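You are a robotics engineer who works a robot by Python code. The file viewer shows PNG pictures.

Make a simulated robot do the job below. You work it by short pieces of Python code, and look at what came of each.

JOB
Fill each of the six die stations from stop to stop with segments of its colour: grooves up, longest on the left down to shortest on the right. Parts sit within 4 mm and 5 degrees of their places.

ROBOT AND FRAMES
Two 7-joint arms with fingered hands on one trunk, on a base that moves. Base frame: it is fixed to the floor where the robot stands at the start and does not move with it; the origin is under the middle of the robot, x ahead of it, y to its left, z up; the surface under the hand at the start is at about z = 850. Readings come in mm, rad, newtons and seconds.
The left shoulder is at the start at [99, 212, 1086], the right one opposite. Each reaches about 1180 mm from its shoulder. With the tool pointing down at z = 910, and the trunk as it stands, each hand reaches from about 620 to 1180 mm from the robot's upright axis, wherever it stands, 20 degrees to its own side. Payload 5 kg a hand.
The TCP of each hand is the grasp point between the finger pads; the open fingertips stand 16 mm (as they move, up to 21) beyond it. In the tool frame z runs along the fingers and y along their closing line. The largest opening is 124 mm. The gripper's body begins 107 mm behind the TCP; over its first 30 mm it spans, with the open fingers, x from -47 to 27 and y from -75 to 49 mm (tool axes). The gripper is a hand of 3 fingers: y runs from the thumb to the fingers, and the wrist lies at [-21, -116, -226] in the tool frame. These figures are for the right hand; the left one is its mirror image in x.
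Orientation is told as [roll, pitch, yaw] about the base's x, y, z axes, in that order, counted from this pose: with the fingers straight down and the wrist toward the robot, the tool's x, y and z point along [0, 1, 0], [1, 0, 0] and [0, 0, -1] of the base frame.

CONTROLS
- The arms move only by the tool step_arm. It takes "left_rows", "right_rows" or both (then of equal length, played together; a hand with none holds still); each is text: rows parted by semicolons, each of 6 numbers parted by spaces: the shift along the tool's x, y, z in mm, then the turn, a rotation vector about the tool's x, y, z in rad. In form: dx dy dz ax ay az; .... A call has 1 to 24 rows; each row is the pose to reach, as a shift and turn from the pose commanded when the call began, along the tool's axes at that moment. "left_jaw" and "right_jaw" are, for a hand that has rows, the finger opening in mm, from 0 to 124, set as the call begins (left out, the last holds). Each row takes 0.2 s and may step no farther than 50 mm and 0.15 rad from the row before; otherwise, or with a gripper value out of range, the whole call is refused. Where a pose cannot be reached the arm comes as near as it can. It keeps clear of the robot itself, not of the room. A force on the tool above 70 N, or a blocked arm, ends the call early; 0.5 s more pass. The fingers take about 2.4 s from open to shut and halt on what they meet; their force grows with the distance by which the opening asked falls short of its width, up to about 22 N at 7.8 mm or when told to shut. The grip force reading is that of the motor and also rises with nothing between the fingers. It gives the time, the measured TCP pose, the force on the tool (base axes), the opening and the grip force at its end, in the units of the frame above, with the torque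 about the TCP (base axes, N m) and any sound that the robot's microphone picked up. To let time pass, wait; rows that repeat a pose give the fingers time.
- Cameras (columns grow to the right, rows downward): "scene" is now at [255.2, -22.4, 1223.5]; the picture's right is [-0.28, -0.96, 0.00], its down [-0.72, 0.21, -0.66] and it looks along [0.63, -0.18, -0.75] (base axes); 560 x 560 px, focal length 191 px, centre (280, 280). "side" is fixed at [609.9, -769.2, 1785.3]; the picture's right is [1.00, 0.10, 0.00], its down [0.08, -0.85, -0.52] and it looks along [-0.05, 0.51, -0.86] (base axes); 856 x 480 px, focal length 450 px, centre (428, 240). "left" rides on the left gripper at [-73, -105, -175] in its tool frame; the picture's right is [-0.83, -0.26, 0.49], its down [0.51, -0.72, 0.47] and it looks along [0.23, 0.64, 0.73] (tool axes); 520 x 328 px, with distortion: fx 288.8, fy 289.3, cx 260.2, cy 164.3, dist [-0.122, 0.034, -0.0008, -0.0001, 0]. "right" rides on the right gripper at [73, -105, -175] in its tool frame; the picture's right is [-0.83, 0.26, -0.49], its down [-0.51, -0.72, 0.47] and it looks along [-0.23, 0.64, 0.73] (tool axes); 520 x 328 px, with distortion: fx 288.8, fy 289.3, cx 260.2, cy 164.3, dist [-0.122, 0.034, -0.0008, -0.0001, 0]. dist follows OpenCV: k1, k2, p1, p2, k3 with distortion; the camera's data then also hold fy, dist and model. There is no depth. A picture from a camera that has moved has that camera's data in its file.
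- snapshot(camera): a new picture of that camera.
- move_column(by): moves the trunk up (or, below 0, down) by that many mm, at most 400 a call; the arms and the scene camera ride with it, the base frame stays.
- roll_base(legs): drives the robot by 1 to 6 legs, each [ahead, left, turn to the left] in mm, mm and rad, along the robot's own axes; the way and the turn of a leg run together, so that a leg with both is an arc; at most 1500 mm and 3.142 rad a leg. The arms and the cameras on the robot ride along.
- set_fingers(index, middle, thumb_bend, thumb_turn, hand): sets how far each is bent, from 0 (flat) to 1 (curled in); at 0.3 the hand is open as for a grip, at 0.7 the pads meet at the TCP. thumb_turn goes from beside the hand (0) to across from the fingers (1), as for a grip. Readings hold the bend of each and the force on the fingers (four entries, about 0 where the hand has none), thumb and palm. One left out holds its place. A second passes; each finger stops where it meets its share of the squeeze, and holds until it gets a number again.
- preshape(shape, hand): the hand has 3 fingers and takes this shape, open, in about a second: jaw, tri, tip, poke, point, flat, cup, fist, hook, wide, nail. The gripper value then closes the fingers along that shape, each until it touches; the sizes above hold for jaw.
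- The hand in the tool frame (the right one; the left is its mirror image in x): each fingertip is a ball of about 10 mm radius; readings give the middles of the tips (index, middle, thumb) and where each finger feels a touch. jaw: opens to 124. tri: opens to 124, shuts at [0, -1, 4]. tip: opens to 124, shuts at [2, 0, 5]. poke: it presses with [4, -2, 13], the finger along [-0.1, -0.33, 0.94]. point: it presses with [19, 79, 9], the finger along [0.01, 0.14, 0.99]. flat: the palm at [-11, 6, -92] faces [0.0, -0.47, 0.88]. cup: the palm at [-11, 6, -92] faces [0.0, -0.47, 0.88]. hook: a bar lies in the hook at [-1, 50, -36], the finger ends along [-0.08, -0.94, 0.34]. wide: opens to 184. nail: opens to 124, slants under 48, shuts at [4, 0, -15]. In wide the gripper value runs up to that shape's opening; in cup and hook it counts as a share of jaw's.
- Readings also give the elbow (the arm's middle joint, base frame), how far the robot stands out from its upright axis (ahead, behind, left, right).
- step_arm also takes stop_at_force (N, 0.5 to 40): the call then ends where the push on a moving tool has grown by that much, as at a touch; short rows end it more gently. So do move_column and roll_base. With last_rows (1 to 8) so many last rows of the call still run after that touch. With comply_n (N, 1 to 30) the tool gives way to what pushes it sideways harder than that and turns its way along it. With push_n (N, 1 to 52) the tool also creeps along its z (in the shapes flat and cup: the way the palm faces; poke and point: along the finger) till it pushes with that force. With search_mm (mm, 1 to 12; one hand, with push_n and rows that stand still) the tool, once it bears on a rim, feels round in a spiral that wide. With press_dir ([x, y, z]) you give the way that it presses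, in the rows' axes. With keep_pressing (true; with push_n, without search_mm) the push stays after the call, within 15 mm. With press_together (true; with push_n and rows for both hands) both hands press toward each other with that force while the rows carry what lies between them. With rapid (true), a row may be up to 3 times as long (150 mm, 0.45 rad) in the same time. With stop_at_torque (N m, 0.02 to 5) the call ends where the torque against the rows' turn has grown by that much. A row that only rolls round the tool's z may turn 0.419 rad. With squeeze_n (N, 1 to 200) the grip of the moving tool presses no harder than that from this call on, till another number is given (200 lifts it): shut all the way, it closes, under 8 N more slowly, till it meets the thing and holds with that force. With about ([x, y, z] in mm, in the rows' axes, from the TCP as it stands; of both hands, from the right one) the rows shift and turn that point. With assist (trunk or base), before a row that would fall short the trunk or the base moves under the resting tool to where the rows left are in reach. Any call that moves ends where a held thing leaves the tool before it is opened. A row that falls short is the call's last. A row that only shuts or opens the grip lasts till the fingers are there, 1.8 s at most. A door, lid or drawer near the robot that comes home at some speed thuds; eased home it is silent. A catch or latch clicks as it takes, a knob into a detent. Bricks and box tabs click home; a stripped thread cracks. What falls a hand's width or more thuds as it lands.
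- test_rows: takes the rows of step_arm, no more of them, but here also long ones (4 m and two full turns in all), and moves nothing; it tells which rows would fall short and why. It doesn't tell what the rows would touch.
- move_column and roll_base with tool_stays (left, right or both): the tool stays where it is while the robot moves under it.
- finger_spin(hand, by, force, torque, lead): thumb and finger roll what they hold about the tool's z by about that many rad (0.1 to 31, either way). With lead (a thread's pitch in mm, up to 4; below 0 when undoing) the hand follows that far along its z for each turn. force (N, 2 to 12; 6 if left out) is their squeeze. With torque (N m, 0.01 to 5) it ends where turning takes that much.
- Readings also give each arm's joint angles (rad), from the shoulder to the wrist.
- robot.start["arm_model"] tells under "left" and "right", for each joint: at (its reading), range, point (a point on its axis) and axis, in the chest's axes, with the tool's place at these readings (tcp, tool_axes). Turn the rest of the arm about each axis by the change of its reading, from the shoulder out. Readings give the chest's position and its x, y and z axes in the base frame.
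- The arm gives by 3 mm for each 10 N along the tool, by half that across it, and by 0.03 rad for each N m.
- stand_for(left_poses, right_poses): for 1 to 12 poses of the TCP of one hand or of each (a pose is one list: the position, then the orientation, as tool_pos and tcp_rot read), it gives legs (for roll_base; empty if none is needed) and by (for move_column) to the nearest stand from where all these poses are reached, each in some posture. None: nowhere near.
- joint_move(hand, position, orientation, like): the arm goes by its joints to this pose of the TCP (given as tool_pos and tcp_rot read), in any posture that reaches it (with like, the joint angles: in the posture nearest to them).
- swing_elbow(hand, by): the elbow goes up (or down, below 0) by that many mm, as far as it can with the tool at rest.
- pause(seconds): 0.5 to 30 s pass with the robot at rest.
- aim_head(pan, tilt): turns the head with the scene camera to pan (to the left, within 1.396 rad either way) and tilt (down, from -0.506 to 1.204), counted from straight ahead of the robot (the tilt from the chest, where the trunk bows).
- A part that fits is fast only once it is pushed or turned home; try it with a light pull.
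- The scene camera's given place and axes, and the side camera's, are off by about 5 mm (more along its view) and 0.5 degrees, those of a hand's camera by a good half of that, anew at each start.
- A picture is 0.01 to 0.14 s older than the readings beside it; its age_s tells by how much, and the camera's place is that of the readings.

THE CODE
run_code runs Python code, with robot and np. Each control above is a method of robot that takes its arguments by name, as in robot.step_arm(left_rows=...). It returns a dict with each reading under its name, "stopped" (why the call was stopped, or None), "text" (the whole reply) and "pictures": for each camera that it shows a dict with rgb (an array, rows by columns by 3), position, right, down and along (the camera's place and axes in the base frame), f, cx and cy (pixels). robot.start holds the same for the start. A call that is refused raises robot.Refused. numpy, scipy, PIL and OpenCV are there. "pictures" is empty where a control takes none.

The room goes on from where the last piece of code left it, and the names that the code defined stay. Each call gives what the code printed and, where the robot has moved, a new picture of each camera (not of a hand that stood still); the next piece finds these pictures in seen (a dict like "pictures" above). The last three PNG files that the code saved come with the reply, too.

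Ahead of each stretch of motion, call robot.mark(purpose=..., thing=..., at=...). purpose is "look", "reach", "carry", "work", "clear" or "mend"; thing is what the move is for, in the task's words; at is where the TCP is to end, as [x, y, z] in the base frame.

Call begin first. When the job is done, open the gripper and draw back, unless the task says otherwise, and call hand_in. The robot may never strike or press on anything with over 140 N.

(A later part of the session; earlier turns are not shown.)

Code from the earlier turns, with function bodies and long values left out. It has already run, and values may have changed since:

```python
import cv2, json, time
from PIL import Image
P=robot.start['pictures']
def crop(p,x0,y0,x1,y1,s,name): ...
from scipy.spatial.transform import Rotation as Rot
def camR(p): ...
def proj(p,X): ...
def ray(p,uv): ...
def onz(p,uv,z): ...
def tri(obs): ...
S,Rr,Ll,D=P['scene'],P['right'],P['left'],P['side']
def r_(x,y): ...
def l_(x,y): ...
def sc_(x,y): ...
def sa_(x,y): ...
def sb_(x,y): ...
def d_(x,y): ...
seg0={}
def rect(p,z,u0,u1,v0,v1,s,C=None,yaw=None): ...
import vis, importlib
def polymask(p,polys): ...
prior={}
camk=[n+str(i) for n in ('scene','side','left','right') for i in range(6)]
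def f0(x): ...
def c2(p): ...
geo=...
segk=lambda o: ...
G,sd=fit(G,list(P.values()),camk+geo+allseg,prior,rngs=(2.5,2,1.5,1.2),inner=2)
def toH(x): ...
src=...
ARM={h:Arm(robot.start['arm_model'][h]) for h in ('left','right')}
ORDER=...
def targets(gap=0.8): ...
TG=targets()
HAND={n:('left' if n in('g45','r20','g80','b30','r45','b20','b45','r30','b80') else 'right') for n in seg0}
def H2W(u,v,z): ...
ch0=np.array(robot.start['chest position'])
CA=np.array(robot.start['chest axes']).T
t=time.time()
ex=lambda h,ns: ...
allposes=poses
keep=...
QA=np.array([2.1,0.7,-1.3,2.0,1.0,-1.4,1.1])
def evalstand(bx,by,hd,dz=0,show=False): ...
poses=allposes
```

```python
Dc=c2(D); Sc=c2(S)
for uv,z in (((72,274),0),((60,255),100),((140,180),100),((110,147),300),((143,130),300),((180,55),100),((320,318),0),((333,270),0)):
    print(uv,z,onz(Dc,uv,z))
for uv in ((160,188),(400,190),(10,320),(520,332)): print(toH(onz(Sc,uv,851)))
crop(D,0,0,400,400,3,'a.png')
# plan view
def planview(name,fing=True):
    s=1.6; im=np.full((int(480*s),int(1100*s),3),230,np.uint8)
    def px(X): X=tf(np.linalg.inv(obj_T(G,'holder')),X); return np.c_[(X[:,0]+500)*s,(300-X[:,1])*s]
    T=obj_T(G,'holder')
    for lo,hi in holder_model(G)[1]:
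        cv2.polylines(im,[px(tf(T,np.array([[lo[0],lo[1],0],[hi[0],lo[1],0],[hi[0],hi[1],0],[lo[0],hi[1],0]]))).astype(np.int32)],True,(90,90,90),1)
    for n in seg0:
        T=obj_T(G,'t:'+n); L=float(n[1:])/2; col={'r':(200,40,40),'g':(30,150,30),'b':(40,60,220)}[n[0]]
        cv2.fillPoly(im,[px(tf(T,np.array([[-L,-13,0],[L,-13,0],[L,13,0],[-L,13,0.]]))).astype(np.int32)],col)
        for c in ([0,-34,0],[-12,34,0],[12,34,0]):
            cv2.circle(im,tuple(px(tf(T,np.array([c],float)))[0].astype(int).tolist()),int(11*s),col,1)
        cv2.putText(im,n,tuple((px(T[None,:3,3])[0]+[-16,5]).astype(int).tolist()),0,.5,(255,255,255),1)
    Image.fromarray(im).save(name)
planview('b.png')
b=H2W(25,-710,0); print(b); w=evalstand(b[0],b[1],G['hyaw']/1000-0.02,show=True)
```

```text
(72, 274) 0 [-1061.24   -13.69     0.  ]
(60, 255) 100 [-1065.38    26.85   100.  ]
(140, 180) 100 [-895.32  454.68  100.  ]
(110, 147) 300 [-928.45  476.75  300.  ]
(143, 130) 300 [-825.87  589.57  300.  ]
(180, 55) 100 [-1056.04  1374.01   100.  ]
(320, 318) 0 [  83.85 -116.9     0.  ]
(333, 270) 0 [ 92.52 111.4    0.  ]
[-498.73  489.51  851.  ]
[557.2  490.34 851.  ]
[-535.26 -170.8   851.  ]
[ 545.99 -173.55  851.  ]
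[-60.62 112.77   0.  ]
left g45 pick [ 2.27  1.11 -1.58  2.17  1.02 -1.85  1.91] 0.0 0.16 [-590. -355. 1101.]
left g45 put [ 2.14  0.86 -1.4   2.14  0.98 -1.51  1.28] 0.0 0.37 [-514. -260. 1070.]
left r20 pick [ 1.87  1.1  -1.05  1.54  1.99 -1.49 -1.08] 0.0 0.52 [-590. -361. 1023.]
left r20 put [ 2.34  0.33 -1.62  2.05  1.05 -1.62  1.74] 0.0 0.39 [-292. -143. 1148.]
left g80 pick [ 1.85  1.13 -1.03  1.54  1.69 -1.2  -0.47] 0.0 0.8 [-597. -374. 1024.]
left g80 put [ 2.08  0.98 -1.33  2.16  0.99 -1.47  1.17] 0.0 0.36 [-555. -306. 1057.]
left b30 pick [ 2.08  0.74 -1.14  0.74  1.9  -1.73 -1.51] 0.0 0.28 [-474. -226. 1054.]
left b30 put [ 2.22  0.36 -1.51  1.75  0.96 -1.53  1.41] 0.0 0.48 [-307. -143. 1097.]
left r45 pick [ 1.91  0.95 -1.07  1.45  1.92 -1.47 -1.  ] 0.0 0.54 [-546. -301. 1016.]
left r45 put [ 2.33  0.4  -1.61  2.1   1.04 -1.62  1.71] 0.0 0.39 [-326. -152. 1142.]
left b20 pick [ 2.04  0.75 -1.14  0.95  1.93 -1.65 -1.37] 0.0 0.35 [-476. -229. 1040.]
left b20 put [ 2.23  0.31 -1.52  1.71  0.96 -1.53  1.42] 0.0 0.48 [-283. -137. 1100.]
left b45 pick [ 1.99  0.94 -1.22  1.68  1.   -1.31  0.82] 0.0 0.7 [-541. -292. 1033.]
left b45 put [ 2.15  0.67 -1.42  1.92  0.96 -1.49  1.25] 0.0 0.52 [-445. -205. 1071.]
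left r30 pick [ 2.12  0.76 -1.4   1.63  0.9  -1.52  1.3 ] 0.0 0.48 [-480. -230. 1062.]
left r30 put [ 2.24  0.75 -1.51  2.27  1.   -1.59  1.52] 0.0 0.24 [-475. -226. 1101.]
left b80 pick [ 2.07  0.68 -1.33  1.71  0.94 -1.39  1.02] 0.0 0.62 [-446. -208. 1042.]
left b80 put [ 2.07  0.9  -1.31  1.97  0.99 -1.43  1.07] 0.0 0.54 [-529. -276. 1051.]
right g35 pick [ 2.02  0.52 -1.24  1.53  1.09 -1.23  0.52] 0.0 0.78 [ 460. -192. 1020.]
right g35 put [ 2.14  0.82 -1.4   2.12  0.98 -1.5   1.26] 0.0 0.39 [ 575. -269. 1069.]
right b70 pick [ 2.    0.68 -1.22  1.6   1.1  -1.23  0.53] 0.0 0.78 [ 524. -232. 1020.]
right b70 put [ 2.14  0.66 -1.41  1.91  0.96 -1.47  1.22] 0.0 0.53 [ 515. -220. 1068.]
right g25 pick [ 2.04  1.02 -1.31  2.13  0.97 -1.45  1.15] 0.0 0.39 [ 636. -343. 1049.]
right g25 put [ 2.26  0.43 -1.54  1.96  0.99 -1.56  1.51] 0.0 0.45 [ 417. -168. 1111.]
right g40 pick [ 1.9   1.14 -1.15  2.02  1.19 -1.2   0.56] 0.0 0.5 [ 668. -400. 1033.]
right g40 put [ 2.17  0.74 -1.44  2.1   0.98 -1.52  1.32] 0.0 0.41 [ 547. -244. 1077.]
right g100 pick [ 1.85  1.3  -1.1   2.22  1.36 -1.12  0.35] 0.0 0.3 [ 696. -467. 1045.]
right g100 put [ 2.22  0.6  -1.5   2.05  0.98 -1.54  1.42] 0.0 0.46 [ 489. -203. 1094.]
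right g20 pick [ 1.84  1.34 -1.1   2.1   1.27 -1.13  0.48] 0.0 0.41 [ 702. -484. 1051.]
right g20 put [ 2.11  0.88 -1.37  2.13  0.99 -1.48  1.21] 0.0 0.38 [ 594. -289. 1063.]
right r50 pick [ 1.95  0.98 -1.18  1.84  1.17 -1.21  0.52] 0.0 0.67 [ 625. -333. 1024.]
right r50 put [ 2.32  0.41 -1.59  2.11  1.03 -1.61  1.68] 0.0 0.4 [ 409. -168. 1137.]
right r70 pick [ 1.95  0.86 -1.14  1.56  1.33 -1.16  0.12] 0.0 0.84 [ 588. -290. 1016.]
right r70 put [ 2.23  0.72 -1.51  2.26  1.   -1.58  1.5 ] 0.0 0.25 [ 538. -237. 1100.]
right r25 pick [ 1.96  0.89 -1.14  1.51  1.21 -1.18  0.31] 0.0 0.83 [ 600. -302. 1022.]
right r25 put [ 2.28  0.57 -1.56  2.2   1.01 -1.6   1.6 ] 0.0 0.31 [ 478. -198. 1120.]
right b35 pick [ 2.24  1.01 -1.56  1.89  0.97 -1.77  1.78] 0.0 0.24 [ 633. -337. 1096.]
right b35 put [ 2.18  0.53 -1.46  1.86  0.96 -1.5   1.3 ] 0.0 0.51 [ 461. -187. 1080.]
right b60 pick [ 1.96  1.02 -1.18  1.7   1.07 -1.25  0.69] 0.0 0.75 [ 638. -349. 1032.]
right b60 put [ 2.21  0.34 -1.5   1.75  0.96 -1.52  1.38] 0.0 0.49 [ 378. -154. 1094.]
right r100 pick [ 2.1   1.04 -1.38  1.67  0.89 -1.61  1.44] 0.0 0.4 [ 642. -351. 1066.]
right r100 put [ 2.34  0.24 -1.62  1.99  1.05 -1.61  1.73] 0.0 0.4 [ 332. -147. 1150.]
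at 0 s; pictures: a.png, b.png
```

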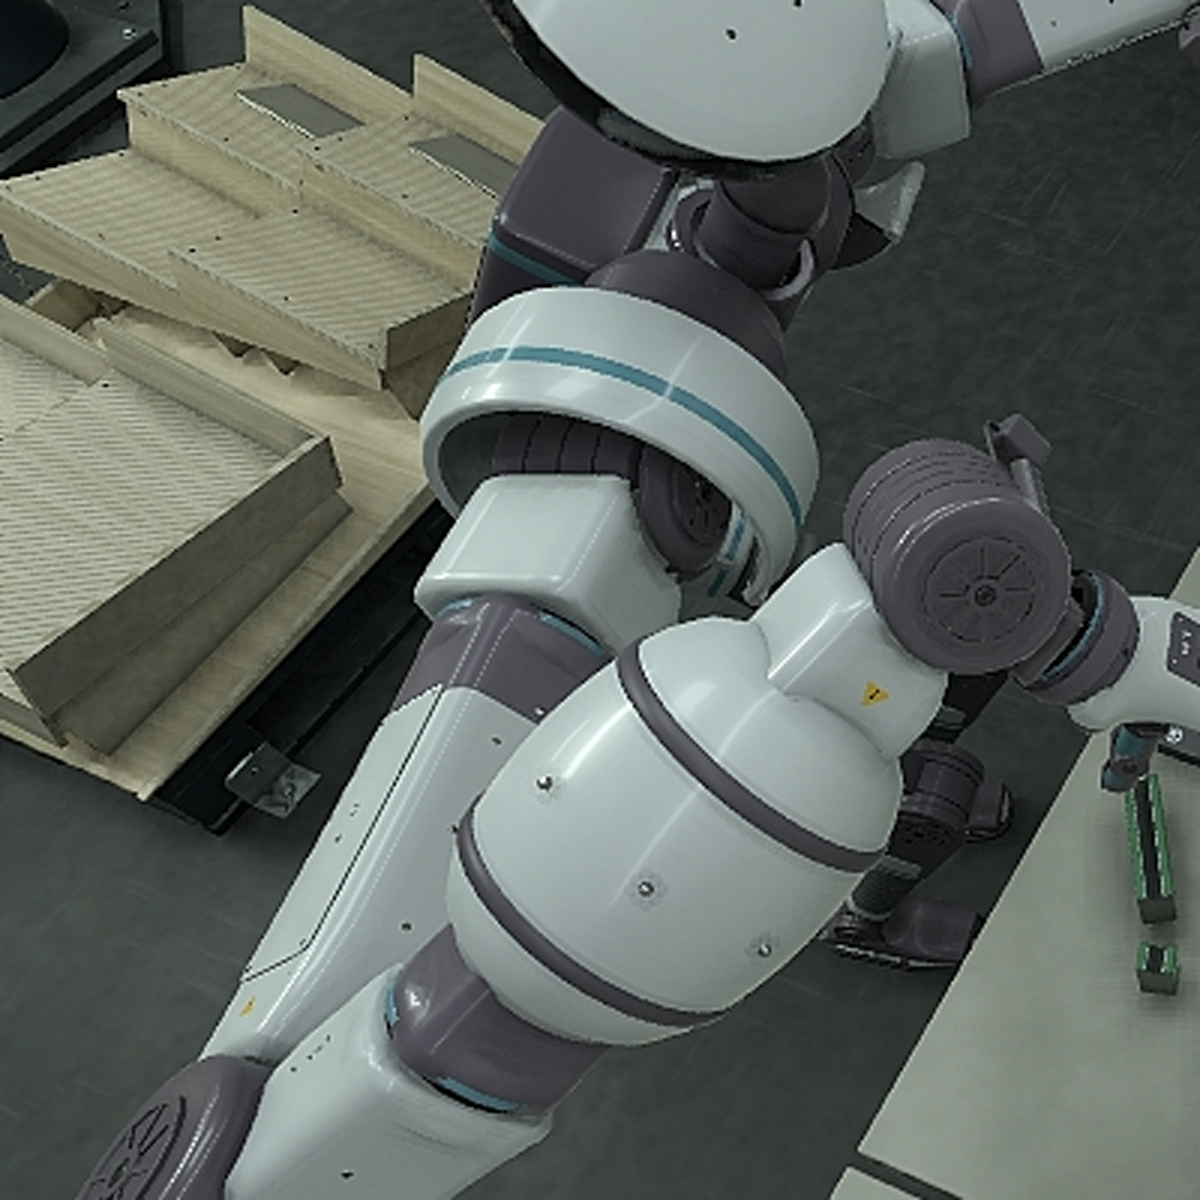

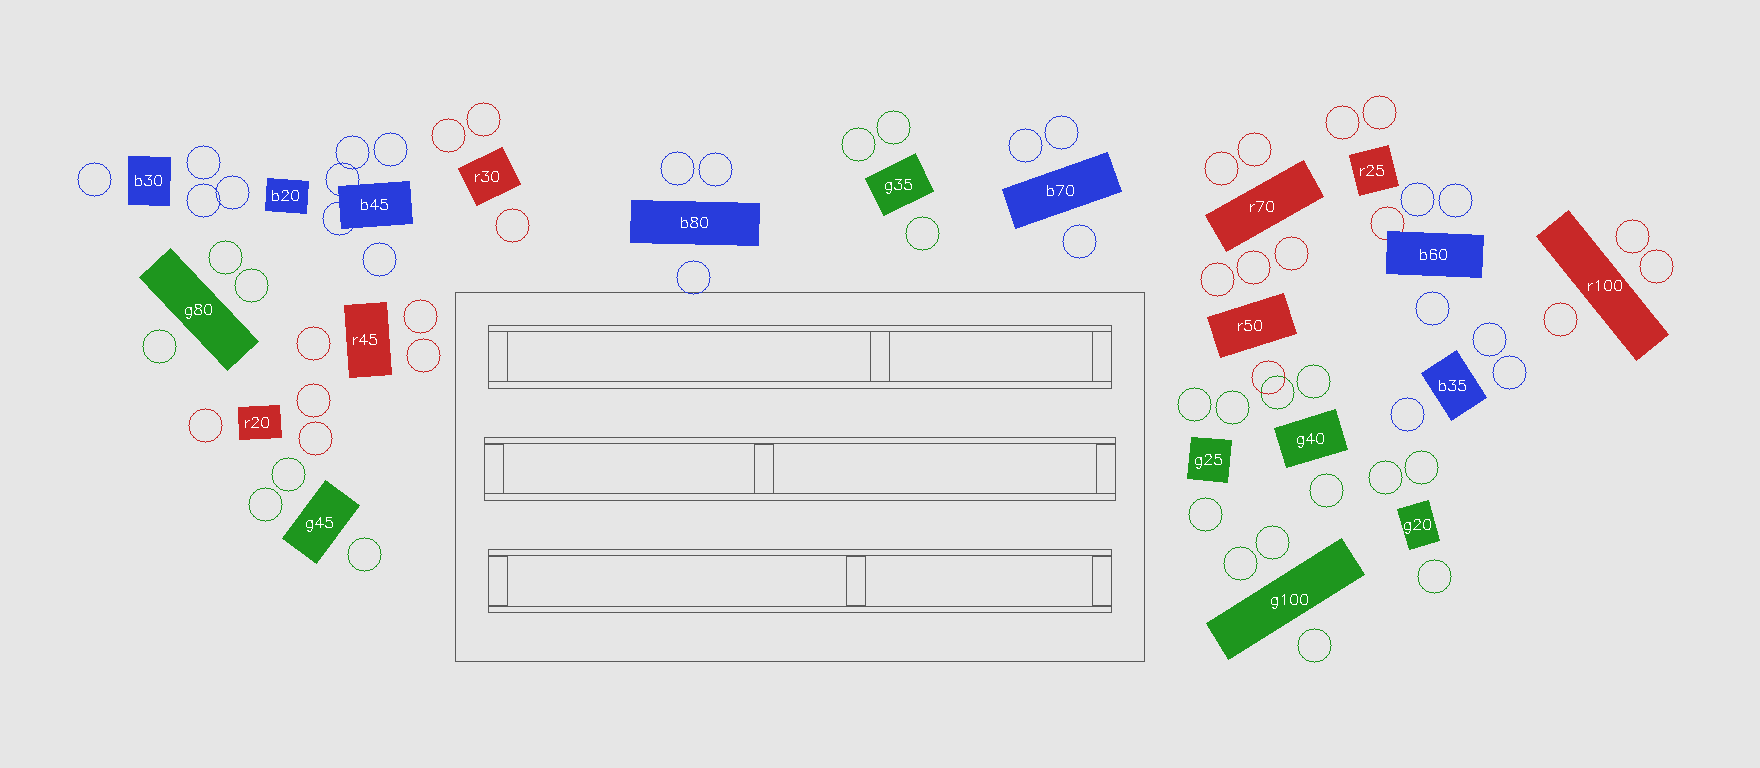

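```python
PICS=list(P.values())
def brief(r,h=None):
    for hh in ([h] if h else ['left','right']):
        print(hh,'pos',np.array(r[hh+'_tool_pos']),'rot',np.round(r[hh+'_tcp_rot'],4).tolist(),'F',r[hh+'_ft_force'],'M',r[hh+'_wrist_torque'],'w',r[hh+'_grip_width'],r[hh+'_grasp_force'],'tips',r[hh+'_fingertips'],'ff',r[hh+'_finger forces'],'q',np.round(r[hh+'_joint angles'],2).tolist())
    print('t',r['time_s'],'stopped',r['stopped'])
robot.mark(purpose='reach',thing='die segments: stand facing the bench',at=[537,39,1080])
r=robot.roll_base(legs=[[-76,101,-0.318]]); print(r['text'])
r=robot.aim_head(pan=0.0,tilt=0.85); LAST=r; brief(r); print(r.keys())
```

```text
time_s: 2.0
left_tool_pos: [536.6, 43.1, 1080.2]
left_tcp_rot: [-0.002, -0.003, -0.316]
left_ft_force: [-0.3, 0.7, -0.1]
left_wrist_torque: [-0.01, -0.03, 0.07]
left_grip_width: 123.7
left_grasp_force: 0.0
left_shape: jaw
left_bend: [0.3, 0.3, 0.3, 0.97]
left_finger forces: [0.1, 0.0, 0.0, 0.0, 0.1, 0.0]
left_fingertips: [[-9.1, 70.8, 3.5], [15.7, 72.5, 5.3], [0.4, -71.6, 1.2]]
left_joint angles: [2.114, 0.756, -0.864, 2.307, 1.264, -2.011, 1.297]
left_elbow: [544.5, 460.1, 1077.6]
right_tool_pos: [332.5, -438.1, 1100.5]
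right_tcp_rot: [0.0, 0.001, -0.317]
right_ft_force: [-0.4, 1.2, -0.5]
right_wrist_torque: [0.02, 0.0, 0.04]
right_grip_width: 123.6
right_grasp_force: 0.0
right_shape: jaw
right_bend: [0.3, 0.3, 0.3, 0.97]
right_finger forces: [0.0, 0.0, 0.1, 0.0, 0.1, 0.0]
right_fingertips: [[8.3, 70.9, 3.7], [-16.1, 72.4, 5.1], [-0.2, -71.7, 1.8]]
right_joint angles: [0.731, 1.648, 0.489, 2.258, 1.585, -1.484, 0.724]
right_elbow: [-154.7, -582.9, 1143.0]
trunk travel left (down, up): [-275.0, 288.0]
robot x, y, heading: [-59.4, 116.1, -0.315]
stands out: [684.0, 298.0, 613.0, 772.0]
chest position: [18.5, 87.5, 1098.1]
chest axes: [[0.7676, -0.2515, -0.5895], [0.3111, 0.9504, -0.0004], [0.5604, -0.1831, 0.8078]]
head pan, tilt: [-0.281, 0.85]
left pos [ 537.7   42.1 1079.7] rot [-0.001, -0.001, -0.316] F [0.7, 0.7, -0.4] M [0.01, -0.02, 0.02] w 123.7 0.0 tips [[-9.1, 70.8, 3.5], [15.7, 72.5, 5.3], [0.4, -71.6, 1.2]] ff [0.1, 0.1, 0.1, 0.1, 0.1, 0.0] q [2.11, 0.76, -0.86, 2.31, 1.26, -2.01, 1.3]
right pos [ 333.7 -438.3 1099.4] rot [0.0, 0.001, -0.319] F [1.1, -0.7, 0.9] M [-0.02, 0.02, 0.02] w 123.6 0.1 tips [[8.3, 70.9, 3.7], [-16.1, 72.4, 5.1], [-0.2, -71.7, 1.8]] ff [0.1, 0.0, 0.0, 0.1, 0.0, 0.0] q [0.73, 1.65, 0.49, 2.26, 1.58, -1.48, 0.72]
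t 3.1 stopped None
dict_keys(['stopped', 'text', 'time_s', 'left_tool_pos', 'left_tcp_rot', 'left_ft_force', 'left_wrist_torque', 'left_grip_width', 'left_grasp_force', 'left_shape', 'left_bend', 'left_finger forces', 'left_fingertips', 'left_joint angles', 'left_elbow', 'right_tool_pos', 'right_tcp_rot', 'right_ft_force', 'right_wrist_torque', 'right_grip_width', 'right_grasp_force', 'right_shape', 'right_bend', 'right_finger forces', 'right_fingertips', 'right_joint angles', 'right_elbow', 'trunk travel left (down, up)', 'robot x, y, heading', 'stands out', 'chest position', 'chest axes', 'head pan, tilt', 'pictures'])
at 3 s; pictures: scene, right, left, side
```

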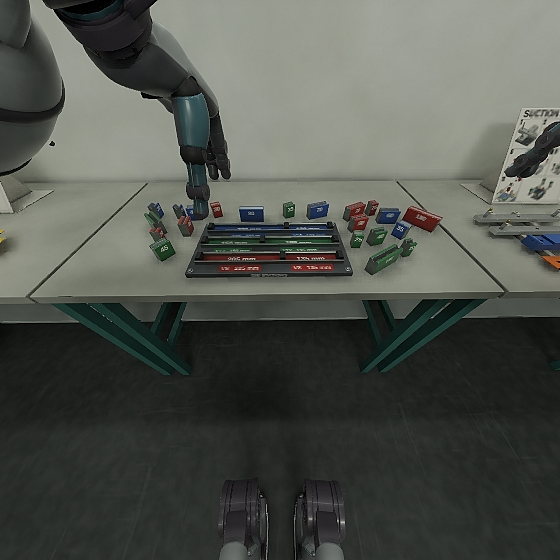

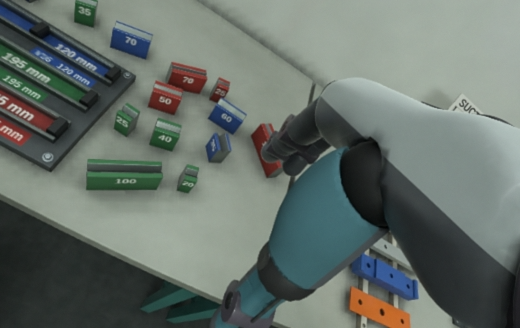

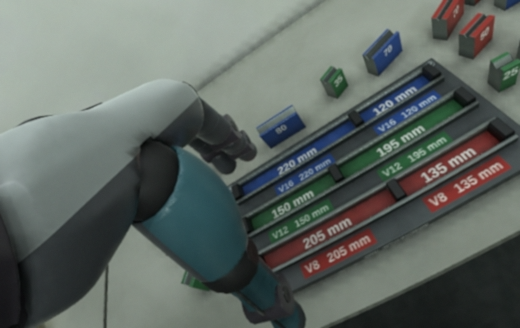

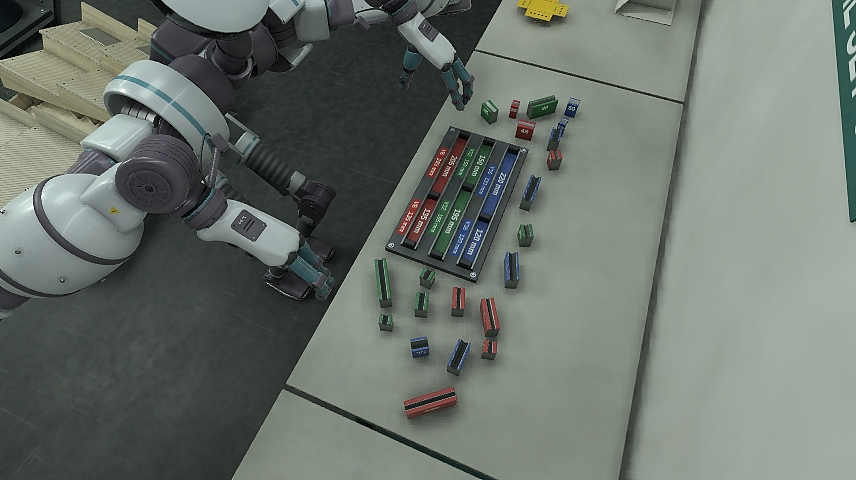

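```python
src=open('/workdir/vis.py').read()
src+=r'''
def cam(G,p):
    n=p['name']
    if '_R' not in p: p['_R']=camR(p)
    R=p['_R']; d=np.array([G[n+str(i)] for i in range(6)])
    C=p['position']+R.T@d[:3]; R=Rot.from_rotvec(d[3:]/1000).as_matrix()@R
    q='q%d_'%p.get('id',-1)
    if q+'0' in G:
        d=np.array([G[q+str(i)] for i in range(6)]); Q=Rot.from_rotvec(d[3:]/1000).as_matrix(); c0=p.get('pivot',p['position'])
        C=c0+Q@(C-c0)+d[:3]; R=R@Q.T
    return R,C
def toolT(G,p):
    T=p['tool']; q='q%d_'%p.get('id',-1)
    if q+'0' in G:
        d=np.array([G[q+str(i)] for i in range(6)]); T=T.copy(); T[:3,:3]=Rot.from_rotvec(d[3:]/1000).as_matrix()@T[:3,:3]; T[:3,3]+=d[:3]
    return T
def heldT(G,o):
    A=np.eye(4); A[:3,:3]=np.diag([-1.,1,-1])
    T=np.eye(4); T[:3,:3]=Rot.from_rotvec(np.array([G[o+'rx'],G[o+'ry'],G[o+'a']])/1000).as_matrix(); T[:3,3]=[G[o+'x'],G[o+'y'],G[o+'z']]
    Z=np.eye(4); Z[2,3]=-22.
    return A@T@Z
_objT=obj_T
def obj_T(G,o,p=None):
    if o[0]=='h' and o!='holder': return (toolT(G,p) if p['name'] in('left','right') else p['tools'][p['held'][o]])@heldT(G,o)
    return _objT(G,o,p)
HKEYS={'hx','hy','hyaw','z0','zp','pu','pv0','pv1','v0','u0','pitch','cl','sw','se','ri','ro','rb','re','rh','sv','sh','lu','lv0','lv1'}
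SKEYS={'W','H','gr','gg','gb','dr','dg','db'}
def deps(o,free,p):
    if o=='holder': return [k for k in free if k in HKEYS]
    ex={'t':{'z0'},'p':{'hx','hy','hyaw','zp','zs'},'h':set()}[o[0]]
    own={o+s for s in('x','y','z','a','rx','ry')}
    return [k for k in free if k in SKEYS or k in ex or k in own]
def pts3(G,p,o,ei,t):
    e=obj_model(G,o)[0][ei]; return tf(obj_T(G,o,p),e[:,0]+t[:,None]*(e[:,1]-e[:,0]))
def linearize(G,p,m,free,ix):
    RC=cam(G,p); n=len(m['t']); X=np.zeros((n,3)); J=np.zeros((n,len(free))); h=.02
    res=lambda RC,X,k=slice(None):((pj(p,RC,X)-m['uv'][k])*m['nr'][k]).sum(1)
    grp=[(p['objs'][oi],m['oi']==oi) for oi in np.unique(m['oi'])]
    for o,k in grp: X[k]=pts3(G,p,o,m['ei'][k],m['t'][k])
    r=res(RC,X); dX=np.stack([(res(RC,X+h*np.eye(3)[i])-r)/h for i in range(3)],1)
    for o,k in grp:
        for key in deps(o,free,p):
            G[key]+=h; J[k,ix[key]]=((pts3(G,p,o,m['ei'][k],m['t'][k])-X[k])*dX[k]).sum(1)/h; G[key]-=h
    for i in range(6):
        for key in (p['name']+str(i),'q%d_%d'%(p.get('id',-1),i)):
            if key in ix:
                G[key]+=h; J[:,ix[key]]=(res(cam(G,p),X)-r)/h; G[key]-=h
                if key[0]=='q' and p['name'] in('left','right'):
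                    for o,k in grp:
                        if o[0]=='h' and o!='holder': J[k,ix[key]]=0
    return r,J
def fit(G,pics,free,prior,rngs=(3,2,1.5),objs=None,extra=None,sig=1.0,verbose=True,inner=3):
    G=dict(G); ix={k:i for i,k in enumerate(free)}
    for rng in rngs:
        ms=[(p,measure(G,p,rng,objs)) for p in pics]; ms=[(p,m) for p,m in ms if m is not None and len(m['t'])]
        w=np.concatenate([m['w']*p.get('wt',1) for p,m in ms])/sig
        L=[linearize(G,p,m,free,ix) for p,m in ms]; r=np.concatenate([a for a,b in L]); J=np.vstack([b for a,b in L])
        pw=np.array([1/prior[k][1] if k in prior else 1e-3 for k in free]); q=np.array([G[k]-prior[k][0] if k in prior else 0 for k in free])*pw; Jq=np.diag(pw)
        if extra:
            e=np.array(extra(G)); Je=np.zeros((len(e),len(free)))
            for k in free: G[k]+=.02; Je[:,ix[k]]=(np.array(extra(G))-e)/.02; G[k]-=.02
            q=np.r_[q,e]; Jq=np.r_[Jq,Je]
        d=np.zeros(len(free))
        for it in range(inner+2):
            rr=r+J@d; ww=w/np.sqrt(1+(rr/(rng*.3))**2)
            Jw=J*ww[:,None]; Hs=Jw.T@Jw+Jq.T@Jq
            d=np.linalg.solve(Hs,-(Jw.T@(r*ww)+Jq.T@q))
        for k in free: G[k]=float(G[k]+d[ix[k]])
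        rr=r+J@d; G['_mad']=float(np.sum(np.abs(rr)*w**2)/np.sum(w**2))
        if verbose: print('rng',rng,'n',len(r),'wmad',round(G['_mad'],3))
    return G,dict(zip(free,map(float,np.sqrt(np.diag(np.linalg.inv(Hs))))))
'''
open('/workdir/vis.py','w').write(src); importlib.reload(vis)
from vis import *
STATE={n:'t:'+n for n in seg0}; HELD={}
def Tof(r,h): return pose(r[h+'_tool_pos'],r[h+'_tcp_rot'])
def addpic(p,name,r,mask=None,keep=True):
    p=dict(p); p['name']=name; p['objs']=['holder']+list(STATE.values()); p['held']=dict(HELD); p['mask']=mask
    p['tools']={h:Tof(r,h) for h in('left','right')}
    if name in('left','right'): p['tool']=p['tools'][name]; p['pivot']=p['tool'][:3,3].copy()
    global NID
    NID+=1; p['id']=NID
    if name!='side':
        for i in range(6): G['q%d_%d'%(NID,i)]=0.; prior['q%d_%d'%(NID,i)]=(0,0.35 if i<3 else 1.0)
    if keep: PICS.append(p)
    return p
qk=lambda p:['q%d_%d'%(p['id'],i) for i in range(6)] if p['name']!='side' else []
NID=0; PICS=[]
for k in P: addpic(P[k],k,robot.start,P[k]['mask'])
addpic(seen['left'],'left',LAST,P['left']['mask'])
addpic(seen['right'],'right',LAST,polymask(P['right'],[[(258,150),(320,75),(520,75),(520,328),(207,328),(212,305),(224,280),(254,262),(256,245),(278,195),(280,170),(262,165)]]))
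addpic(seen['scene'],'scene',LAST,polymask(S,[[(170,90),(235,90),(232,182),(212,182),(211,222),(186,222)]]))
addpic(seen['side'],'side',LAST)
for p in PICS:
    if p['name'] in('left','right'):
        Tc_=np.eye(4); Tc_[:3,:3]=camR(p).T; Tc_[:3,3]=p['position']; M=np.linalg.inv(p['tool'])@Tc_; print(p['name'],M[:3,3],np.round(M[:3,:3].T,4).tolist())
for k in('ri','ro','rh','sv','se','sw','rb','gr','gg','gb'): prior[k]=(G[k],.15)
prior['W']=(26,.05); prior['H']=(44,.1)
def refit(rngs=(2,1.5,1.2),pics=None,extra=None):
    global G,sd
    pics=pics or PICS
    obs=sorted({o for p in pics for o in p['objs'] if o!='holder'})
    fr=camk+geo+[k for p in pics for k in qk(p)]+[k for o in obs for k in (segk(o)+([o+'z',o+'rx',o+'ry'] if o[0]=='h' else []))]
    G,sd=fit(G,pics,fr,prior,rngs=rngs,extra=extra)
    print({k:round(G[k],2) for k in geo}); print({k:round(sd[k],2) for k in geo[:5]})
    print(np.c_[np.array([G[k] for k in camk]).reshape(4,6),np.array([sd[k] for k in camk]).reshape(4,6)])
t=time.time(); refit(); print(time.time()-t)
for p in PICS: print(p['name'],np.array([G[k] for k in qk(p)]))
```

```text
Traceback (most recent call last):
  File "code13", line 75, in <module>
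    open('/workdir/vis.py','w').write(src); importlib.reload(vis)
                                            ~~~~~~~~~~~~~~~~^^^^^
ImportError: module vis not in sys.modules
at 3 s; pictures: none, as the robot has not moved
```

```python
exec(open('/workdir/vis.py').read())
STATE={n:'t:'+n for n in seg0}; HELD={}
def Tof(r,h): return pose(r[h+'_tool_pos'],r[h+'_tcp_rot'])
def addpic(p,name,r,mask=None,keep=True):
    p=dict(p); p['name']=name; p['objs']=['holder']+list(STATE.values()); p['held']=dict(HELD); p['mask']=mask
    p['tools']={h:Tof(r,h) for h in('left','right')}
    if name in('left','right'): p['tool']=p['tools'][name]; p['pivot']=p['tool'][:3,3].copy()
    global NID
    NID+=1; p['id']=NID
    if name!='side':
        for i in range(6): G['q%d_%d'%(NID,i)]=0.; prior['q%d_%d'%(NID,i)]=(0,0.35 if i<3 else 1.0)
    if keep: PICS.append(p)
    return p
qk=lambda p:['q%d_%d'%(p['id'],i) for i in range(6)] if p['name']!='side' else []
NID=0; PICS=[]
for k in P: addpic(P[k],k,robot.start,P[k]['mask'])
addpic(seen['left'],'left',LAST,P['left']['mask'])
addpic(seen['right'],'right',LAST,polymask(P['right'],[[(258,150),(320,75),(520,75),(520,328),(207,328),(212,305),(224,280),(254,262),(256,245),(278,195),(280,170),(262,165)]]))
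addpic(seen['scene'],'scene',LAST,polymask(S,[[(170,90),(235,90),(232,182),(212,182),(211,222),(186,222)]]))
addpic(seen['side'],'side',LAST)
for p in PICS:
    if p['name'] in('left','right'):
        Tc_=np.eye(4); Tc_[:3,:3]=camR(p).T; Tc_[:3,3]=p['position']; M=np.linalg.inv(p['tool'])@Tc_; print(p['name'],M[:3,3],np.round(M[:3,:3].T,4).tolist())
for k in('ri','ro','rh','sv','se','sw','rb','gr','gg','gb'): prior[k]=(G[k],.15)
prior['W']=(26,.05); prior['H']=(44,.1)
def refit(rngs=(2,1.5,1.2),pics=None,extra=None):
    global G,sd
    pics=pics or PICS
    obs=sorted({o for p in pics for o in p['objs'] if o!='holder'})
    fr=camk+geo+[k for p in pics for k in qk(p)]+[k for o in obs for k in (segk(o)+([o+'z',o+'rx',o+'ry'] if o[0]=='h' else []))]
    G,sd=fit(G,pics,fr,prior,rngs=rngs,extra=extra)
    print({k:round(G[k],2) for k in geo}); print({k:round(sd[k],2) for k in geo[:5]})
    print(np.c_[np.array([G[k] for k in camk]).reshape(4,6),np.array([sd[k] for k in camk]).reshape(4,6)])
t=time.time(); refit(); print(time.time()-t)
for p in PICS: print(p['name'],np.array([G[k] for k in qk(p)]))
```

```text
right [  73.62 -106.37 -175.37] [[-0.8302, 0.2615, -0.4923], [-0.5071, -0.7211, 0.4722], [-0.2315, 0.6416, 0.7312]]
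left [ -73.02 -105.18 -175.27] [[-0.8316, -0.2612, 0.4901], [0.5057, -0.721, 0.4738], [0.2296, 0.6418, 0.7317]]
left [ -73.34 -105.84 -175.13] [[-0.8302, -0.2623, 0.4919], [0.5072, -0.7216, 0.4713], [0.2313, 0.6407, 0.7321]]
right [  72.96 -106.42 -174.19] [[-0.829, 0.2647, -0.4926], [-0.5096, -0.7203, 0.4706], [-0.2302, 0.6412, 0.732]]
rng 2 n 21545 wmad 0.445
rng 1.5 n 21575 wmad 0.351
rng 1.2 n 18965 wmad 0.272
{'hx': 624.49, 'hy': -74.28, 'hyaw': -301.26, 'z0': 851.08, 'zp': 865.59, 'pu': 214.44, 'pv0': -113.4, 'pv1': 115.43, 'pitch': 70.03, 'cl': 5.82, 'sw': 12.03, 'se': 12.03, 'ri': 15.78, 'ro': 19.73, 'rb': 15.77, 're': 12.0, 'rh': 10.01, 'sv': 15.52, 'sh': 18.65, 'lu': 55.17, 'lv0': -43.31, 'lv1': -20.41, 'W': 26.01, 'H': 44.0, 'gr': 7.98, 'gg': 11.97, 'gb': 15.99, 'dr': 3.99, 'dg': 5.91, 'db': 7.99}
{'hx': 1.14, 'hy': 1.04, 'hyaw': 1.89, 'z0': 1.48, 'zp': 1.49}
[[-3.85  0.46  6.26  0.56  4.39  1.15  1.29  1.44  1.42  2.27  1.94  1.63]
 [-0.43  1.49 -1.96 -1.64  3.32 -5.92  2.18  1.89  2.06  1.56  1.89  2.1 ]
 [-0.33  1.38 -3.48  0.9   1.65 -0.28  1.14  1.12  1.39  1.86  1.8   1.65]
 [ 1.21 -0.3   0.98 -2.9  -2.29 -1.5   1.21  1.13  1.48  1.67  1.88  1.56]]
10.095334529876709
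scene [ 0.01  0.02 -0.02  0.02  0.02 -0.  ]
right [-0.17 -0.18 -0.38 -0.62  0.72  0.16]
left [ 0.1   0.14 -0.14  0.76 -0.    0.16]
side []
left [-0.19 -0.06  0.16 -0.68  0.14 -0.14]
right [ 0.24  0.08  0.4   0.35 -1.13 -0.21]
scene [ 0.02  0.02 -0.01  0.05 -0.03  0.11]
side []
at 3 s; pictures: none, as the robot has not moved
```

```python
MOUNTS=[]
MIR=np.diag([-1.,1,1,1])
def camT(p):
    T=np.eye(4); T[:3,:3]=camR(p).T; T[:3,3]=p['position']; return T
def note_mount(p,h,r):
    M=np.linalg.inv(Tof(r,h))@camT(p); MOUNTS.append(M if h=='right' else MIR@M@MIR)
def mount(h):
    M=np.eye(4); M[:3,:3]=Rot.from_matrix([m[:3,:3] for m in MOUNTS]).mean().as_matrix(); M[:3,3]=np.mean([m[:3,3] for m in MOUNTS],0)
    return M if h=='right' else MIR@M@MIR
for h in('left','right'): note_mount(P[h],h,robot.start); note_mount(seen[h],h,LAST)
CMD={h:Tof(LAST,h) for h in('left','right')}
for h in CMD: CMD[h]=camT(seen[h])@np.linalg.inv(mount(h))
def curve(T0,T1,via=(),rad=35,vmax=42,wmax=0.125,acc=13,rot=None,v0=0,v1=0):
    W=[T0[:3,3]]+[np.array(v,float) for v in via]+[T1[:3,3]]
    Q=[W[0]]
    for i in range(1,len(W)-1):
        a,b,c=W[i-1],W[i],W[i+1]; la,lc=np.linalg.norm(b-a),np.linalg.norm(c-b)
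        r=rad[i-1] if np.ndim(rad) else (rad,rad)
        ra=min(r[0],la*(1 if i==1 else .5)); rc=min(r[1],lc*(1 if i==len(W)-2 else .5))
        A=b+(a-b)/la*ra; C=b+(c-b)/lc*rc
        Q+=list(np.linspace(Q[-1],A,30)[1:]); Q+=[(1-t)**2*A+2*t*(1-t)*b+t*t*C for t in np.linspace(0,1,30)[1:]]
    Q+=list(np.linspace(Q[-1],W[-1],60)[1:]); Q=np.array(Q)
    Q=Q[np.r_[True,np.linalg.norm(np.diff(Q,axis=0),axis=1)>1e-6]]
    ds=np.linalg.norm(np.diff(Q,axis=0),axis=1); dh=np.linalg.norm(np.diff(Q[:,:2],axis=0),axis=1)
    s=np.r_[0,np.cumsum(dh if (len(via) and dh.sum()>30) else ds)]; s/=s[-1]
    if rot: s=np.clip((s-rot[0])/(rot[1]-rot[0]),0,1)
    rv=Rot.from_matrix(T0[:3,:3].T@T1[:3,:3]).as_rotvec()
    m=np.r_[0,np.cumsum(np.maximum(ds,np.diff(s)*np.linalg.norm(rv)*vmax/wmax))]
    mm=np.linspace(0,m[-1],800); v=np.minimum(vmax,np.minimum(np.sqrt(v0**2+2*acc*mm),np.sqrt(v1**2+2*acc*(m[-1]-mm))))
    t=np.r_[0,np.cumsum(np.diff(mm)/((v[1:]+v[:-1])/2))]; n=int(np.ceil(t[-1]))
    mk=np.interp(np.arange(1,n+1)/n*t[-1],t,mm); out=[]
    for x in mk:
        T=np.eye(4); T[:3,3]=[np.interp(x,m,Q[:,i]) for i in range(3)]; T[:3,:3]=T0[:3,:3]@Rot.from_rotvec(rv*np.interp(x,m,s)).as_matrix(); out.append(T)
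    return out
def rows(h,Ts):
    I=np.linalg.inv(CMD[h]); o=[]
    for T in Ts:
        D_=I@T; o.append(' '.join(['%.2f'%v for v in D_[:3,3]]+['%.4f'%v for v in Rot.from_matrix(D_[:3,:3]).as_rotvec()]))
    return '; '.join(o)
def meas(r,h):
    p=r['pictures'].get(h)
    return camT(p)@np.linalg.inv(mount(h)) if p is not None else Tof(r,h)
def go(h,Ts,jaw=None,other=None,**kw):
    global LAST
    a={h+'_rows':rows(h,Ts)}
    if jaw is not None: a[h+'_jaw']=jaw
    if other: a[other[0]+'_rows']=rows(other[0],other[1])
    r=robot.step_arm(**a,**kw); LAST=r
    for hh,TT in [(h,Ts)]+([other[:2]] if other else []):
        if hh in r['pictures']: note_mount(r['pictures'][hh],hh,r)
        CMD[hh]=TT[-1].copy()
    if r['stopped']:
        CMD[h][:3,3]=meas(r,h)[:3,3]
    return r
def err(h,r=None):
    M=meas(r or LAST,h); return M[:3,3]-CMD[h][:3,3],1000*Rot.from_matrix(M[:3,:3]@CMD[h][:3,:3].T).as_rotvec()
GX={'jaw':-3.0,'tip':2.0}   # tool x of the grip's middle, right hand
GRIPZ=39.                   # TCP over the segment's foot
def grasp_pose(n,h,shape,dz=0,du=0):
    o='t:'+n; T=pose([G[o+'x'],G[o+'y'],G['z0']+GRIPZ+dz],[0,0,G[o+'a']/1000])
    T[:3,3]-=T[:3,0]*(GX[shape]*(1 if h=='right' else -1)+du); return T
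T1=grasp_pose('b45','left','jaw',dz=45)
Ts=curve(CMD['left'],T1,via=[T1[:3,3]+[-60,-15,50]],rad=70); print(len(Ts))
print(robot.test_rows(left_rows=rows('left',Ts))['text'])
robot.mark(purpose='reach',thing='blue 45 segment',at=grasp_pose('b45','left','jaw')[:3,3].round(1).tolist())
r=go('left',Ts,jaw=48); brief(r,'left'); print(err('left'),r['pictures'].keys(),r['chest position'],r['left_elbow'])
```

```text
13
every row is in reach
left fingertips at the last pose, as now bent (base frame): [[934.0, 100.0, 931.0], [941.0, 124.0, 930.0], [797.0, 141.0, 933.0]]
left pos [865.9 123.9 934.2] rot [-0.002, 0.002, -0.234] F [-0.6, 0.2, 0.3] M [-0.02, 0.04, -0.01] w 46.6 0.1 tips [[-8.3, 32.7, 4.8], [15.6, 33.3, 5.2], [-0.3, -34.0, 3.7]] ff [0.1, 0.0, 0.0, 0.0, 0.0, 0.0] q [2.0, 0.9, -1.13, 1.66, 1.01, -1.4, 0.78]
t 6.0 stopped None
(array([-1.34, -1.24, -0.88]), array([-1.49,  2.41, -5.1 ])) dict_keys([]) [18.3, 87.7, 1098.5] [513.6, 521.4, 1035.2]
at 6 s; pictures: scene, left, side
```

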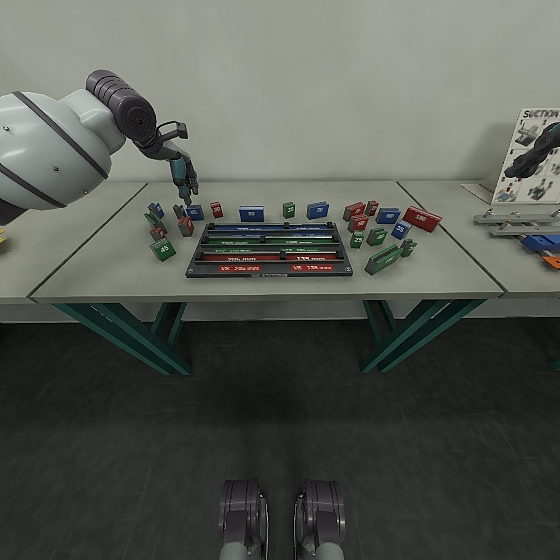

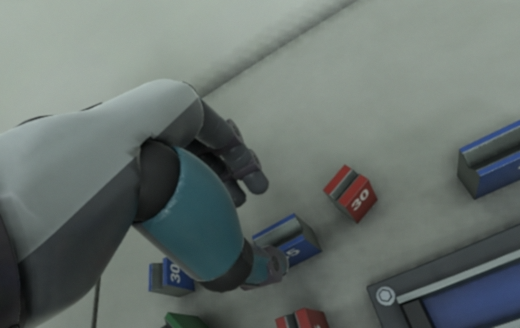

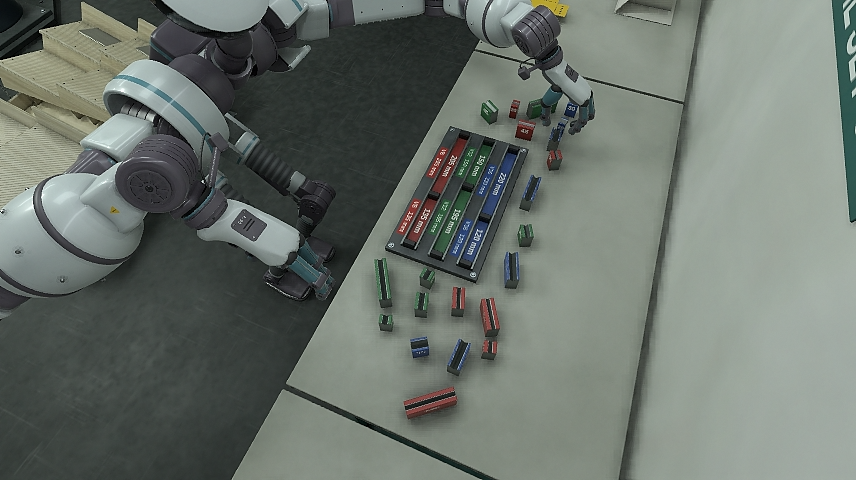

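```python
s_=robot.snapshot(camera='left'); print(s_.keys()); print(s_['pictures']['left']['position'],seen['left']['position'],s_.get('left_tool_pos'),s_.get('left_tcp_rot'),s_['time_s'])
MASK={}
MASK['jaw48']=[[(0,100),(180,70),(240,118),(272,180),(266,197),(247,197),(243,208),(246,236),(262,243),(282,246),(291,266),(284,283),(245,292),(222,296),(198,286),(135,232),(100,280),(50,328),(0,328)]]
def hmask(h,key):
    m=polymask(P['left'],MASK[key]); return m if h=='left' else m[:,::-1].copy()
p=addpic(seen['left'],'left',LAST,hmask('left','jaw48')); note_mount(p,'left',LAST)
a=overlay(G,p,(130,100,520,328),4)
refit()
b=overlay(G,p,(130,100,520,328),4); Image.fromarray(b).save('a.png')
print([round(G[k],2) for k in segk('t:b45')],[round(sd[k],2) for k in segk('t:b45')],np.array([G[k] for k in qk(p)]))
crop(seen['side'],500,40,620,180,6,'b.png')
```

```text
dict_keys(['stopped', 'text', 'taken', 'pictures'])
Traceback (most recent call last):
  File "code16", line 2, in <module>
    s_=robot.snapshot(camera='left'); print(s_.keys()); print(s_['pictures']['left']['position'],seen['left']['position'],s_.get('left_tool_pos'),s_.get('left_tcp_rot'),s_['time_s'])
                                                                                                                                                                         ~~^^^^^^^^^^
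KeyError: 'time_s'
at 6 s; pictures: none, as the robot has not moved
```

```python
print(s_['text'],s_['pictures']['left']['position'],seen['left']['position'])
MASK={}
MASK['jaw48']=[[(0,100),(180,70),(240,118),(272,180),(266,197),(247,197),(243,208),(246,236),(262,243),(282,246),(291,266),(284,283),(245,292),(222,296),(198,286),(135,232),(100,280),(50,328),(0,328)]]
def hmask(h,key):
    m=polymask(P['left'],MASK[key]); return m if h=='left' else m[:,::-1].copy()
p=addpic(seen['left'],'left',LAST,hmask('left','jaw48')); note_mount(p,'left',LAST)
a=overlay(G,p,(130,100,520,328),4)
refit()
b=overlay(G,p,(130,100,520,328),4); Image.fromarray(b).save('a.png')
print([round(G[k],2) for k in segk('t:b45')],[round(sd[k],2) for k in segk('t:b45')],np.array([G[k] for k in qk(p)]))
crop(seen['side'],500,40,620,180,5,'b.png')
print(camT(p)@np.linalg.inv(mount('left')),Tof(LAST,'left'))
```

```text
taken [ 747.8   77.2 1111.2] [ 747.8   77.2 1111.2]
rng 2 n 22777 wmad 0.406
rng 1.5 n 22688 wmad 0.323
rng 1.2 n 19564 wmad 0.251
{'hx': 624.72, 'hy': -74.09, 'hyaw': -301.1, 'z0': 850.77, 'zp': 865.6, 'pu': 214.64, 'pv0': -113.4, 'pv1': 115.07, 'pitch': 69.56, 'cl': 6.13, 'sw': 12.02, 'se': 11.95, 'ri': 15.81, 'ro': 19.72, 'rb': 15.73, 're': 12.09, 'rh': 10.02, 'sv': 15.56, 'sh': 18.26, 'lu': 55.22, 'lv0': -43.79, 'lv1': -22.5, 'W': 26.03, 'H': 44.0, 'gr': 7.97, 'gg': 11.97, 'gb': 15.98, 'dr': 3.96, 'dg': 5.83, 'db': 7.99}
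{'hx': 1.05, 'hy': 0.94, 'hyaw': 1.41, 'z0': 1.43, 'zp': 1.44}
[[-4.1   0.01  6.25  1.52  4.33  0.78  1.26  1.45  1.41  2.28  1.7   1.35]
 [-0.48  2.04 -1.91 -2.02  2.94 -6.42  2.08  1.84  1.81  1.54  1.86  1.65]
 [-0.34  1.27 -3.4   1.3   1.94 -0.56  1.09  1.06  1.38  1.31  1.35  1.4 ]
 [ 1.32 -0.36  1.22 -2.77 -1.92 -1.52  1.17  1.06  1.41  1.51  1.75  1.34]]
[868.39, 128.09, -226.59] [1.18, 1.11, 12.71] [-0.09 -0.02 -0.05  0.14  0.14  0.28]
[[  0.23   0.97  -0.   867.09]
 [  0.97  -0.23  -0.   123.6 ]
 [ -0.    -0.    -1.   935.49]
 [  0.     0.     0.     1.  ]] [[  0.23   0.97  -0.   865.9 ]
 [  0.97  -0.23  -0.   123.9 ]
 [ -0.    -0.    -1.   934.2 ]
 [  0.     0.     0.     1.  ]]
at 6 s; pictures: a.png, b.png
```

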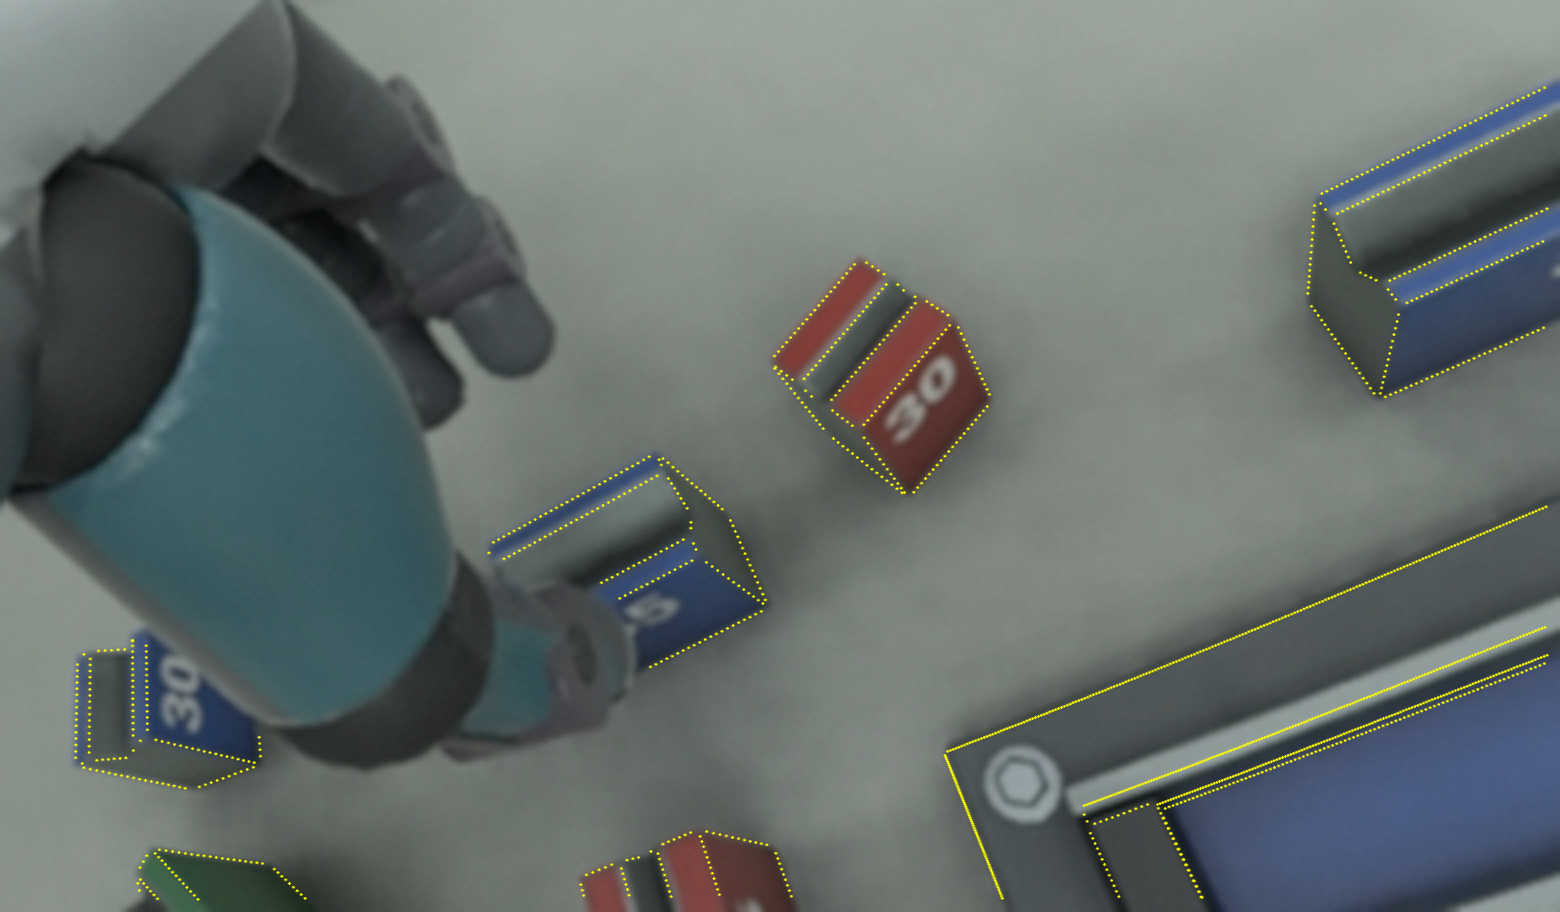

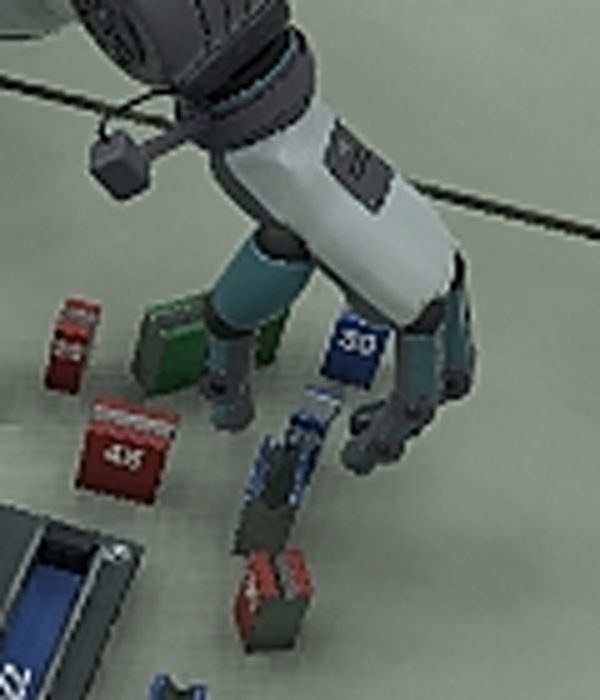

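```python
GRIPZ=36.
def snap(h,key,keep=True):
    p=robot.snapshot(camera=h)['pictures'][h]; note_mount(p,h,LAST)
    p=addpic(p,h,LAST,hmask(h,key),keep); p['tool']=camT(p)@np.linalg.inv(mount(h)); p['pivot']=p['tool'][:3,3].copy(); return p
for q in PICS:
    if q['name'] in('left','right'): q['tool']=camT(q)@np.linalg.inv(mount(q['name']))
def comp(h,Tdes,Tm,k=1.0):
    T=Tdes.copy(); T[:3,3]-=k*(Tm[:3,3]-CMD[h][:3,3])
    e=Rot.from_matrix(Tm[:3,:3]@CMD[h][:3,:3].T).as_rotvec(); T[:3,:3]=Rot.from_rotvec(-k*e).as_matrix()@T[:3,:3]; return T
Tg=grasp_pose('b45','left','jaw')
r=go('left',curve(CMD['left'],comp('left',Tg,p['tool'],.7),vmax=20,acc=8)); brief(r,'left')
r=go('left',[CMD['left']],jaw=0); brief(r,'left'); print(Tg[:3,3],R2rpy(Tg[:3,:3]).round(4).tolist())
p2=snap('left','jaw48',keep=False); print(p2['tool'][:3,3],R2rpy(p2['tool'][:3,:3]).round(4).tolist())
im=overlay(G,p2,(130,100,400,328),5)
RC=cam(G,p2)
for tp in r['left_fingertips']:
    Xw=tf(p2['tool'],np.array([tp])); uv=pj(p2,RC,Xw)[0]; rr=10*289/np.linalg.norm(Xw-RC[1])
    cv2.circle(im,(int((uv[0]-130)*5),int((uv[1]-100)*5)),int(rr*5),(255,0,255),1)
Image.fromarray(im).save('a.png')
```

```text
left pos [868.2 126.6 887. ] rot [-0.003, -0.003, -0.225] F [-0.4, 1.1, 0.8] M [0.0, 0.0, 0.03] w 46.6 0.1 tips [[-8.3, 32.7, 4.8], [15.6, 33.3, 5.2], [-0.3, -34.0, 3.7]] ff [0.0, 0.0, 0.1, 0.0, 0.1, 0.0] q [1.95, 0.91, -1.16, 1.68, 0.97, -1.34, 0.81]
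t 7.3 stopped None
left pos [867.8 126.6 886.7] rot [-0.003, -0.003, -0.225] F [-0.4, -0.2, -1.1] M [0.01, -0.01, 0.0] w 20.5 22.1 tips [[-9.1, 18.8, 5.2], [15.8, 19.2, 5.0], [0.0, -21.7, 2.6]] ff [12.6, 6.9, 0.1, 0.0, 20.3, 0.0] q [1.95, 0.91, -1.16, 1.68, 0.97, -1.34, 0.81]
t 9.1 stopped None
[867.72 125.17 886.77] [0.0, 0.0, -0.2266]
[867.78 125.16 886.05] [-0.0026, -0.0015, -0.2241]
at 9 s; pictures: scene, left, side, a.png
```

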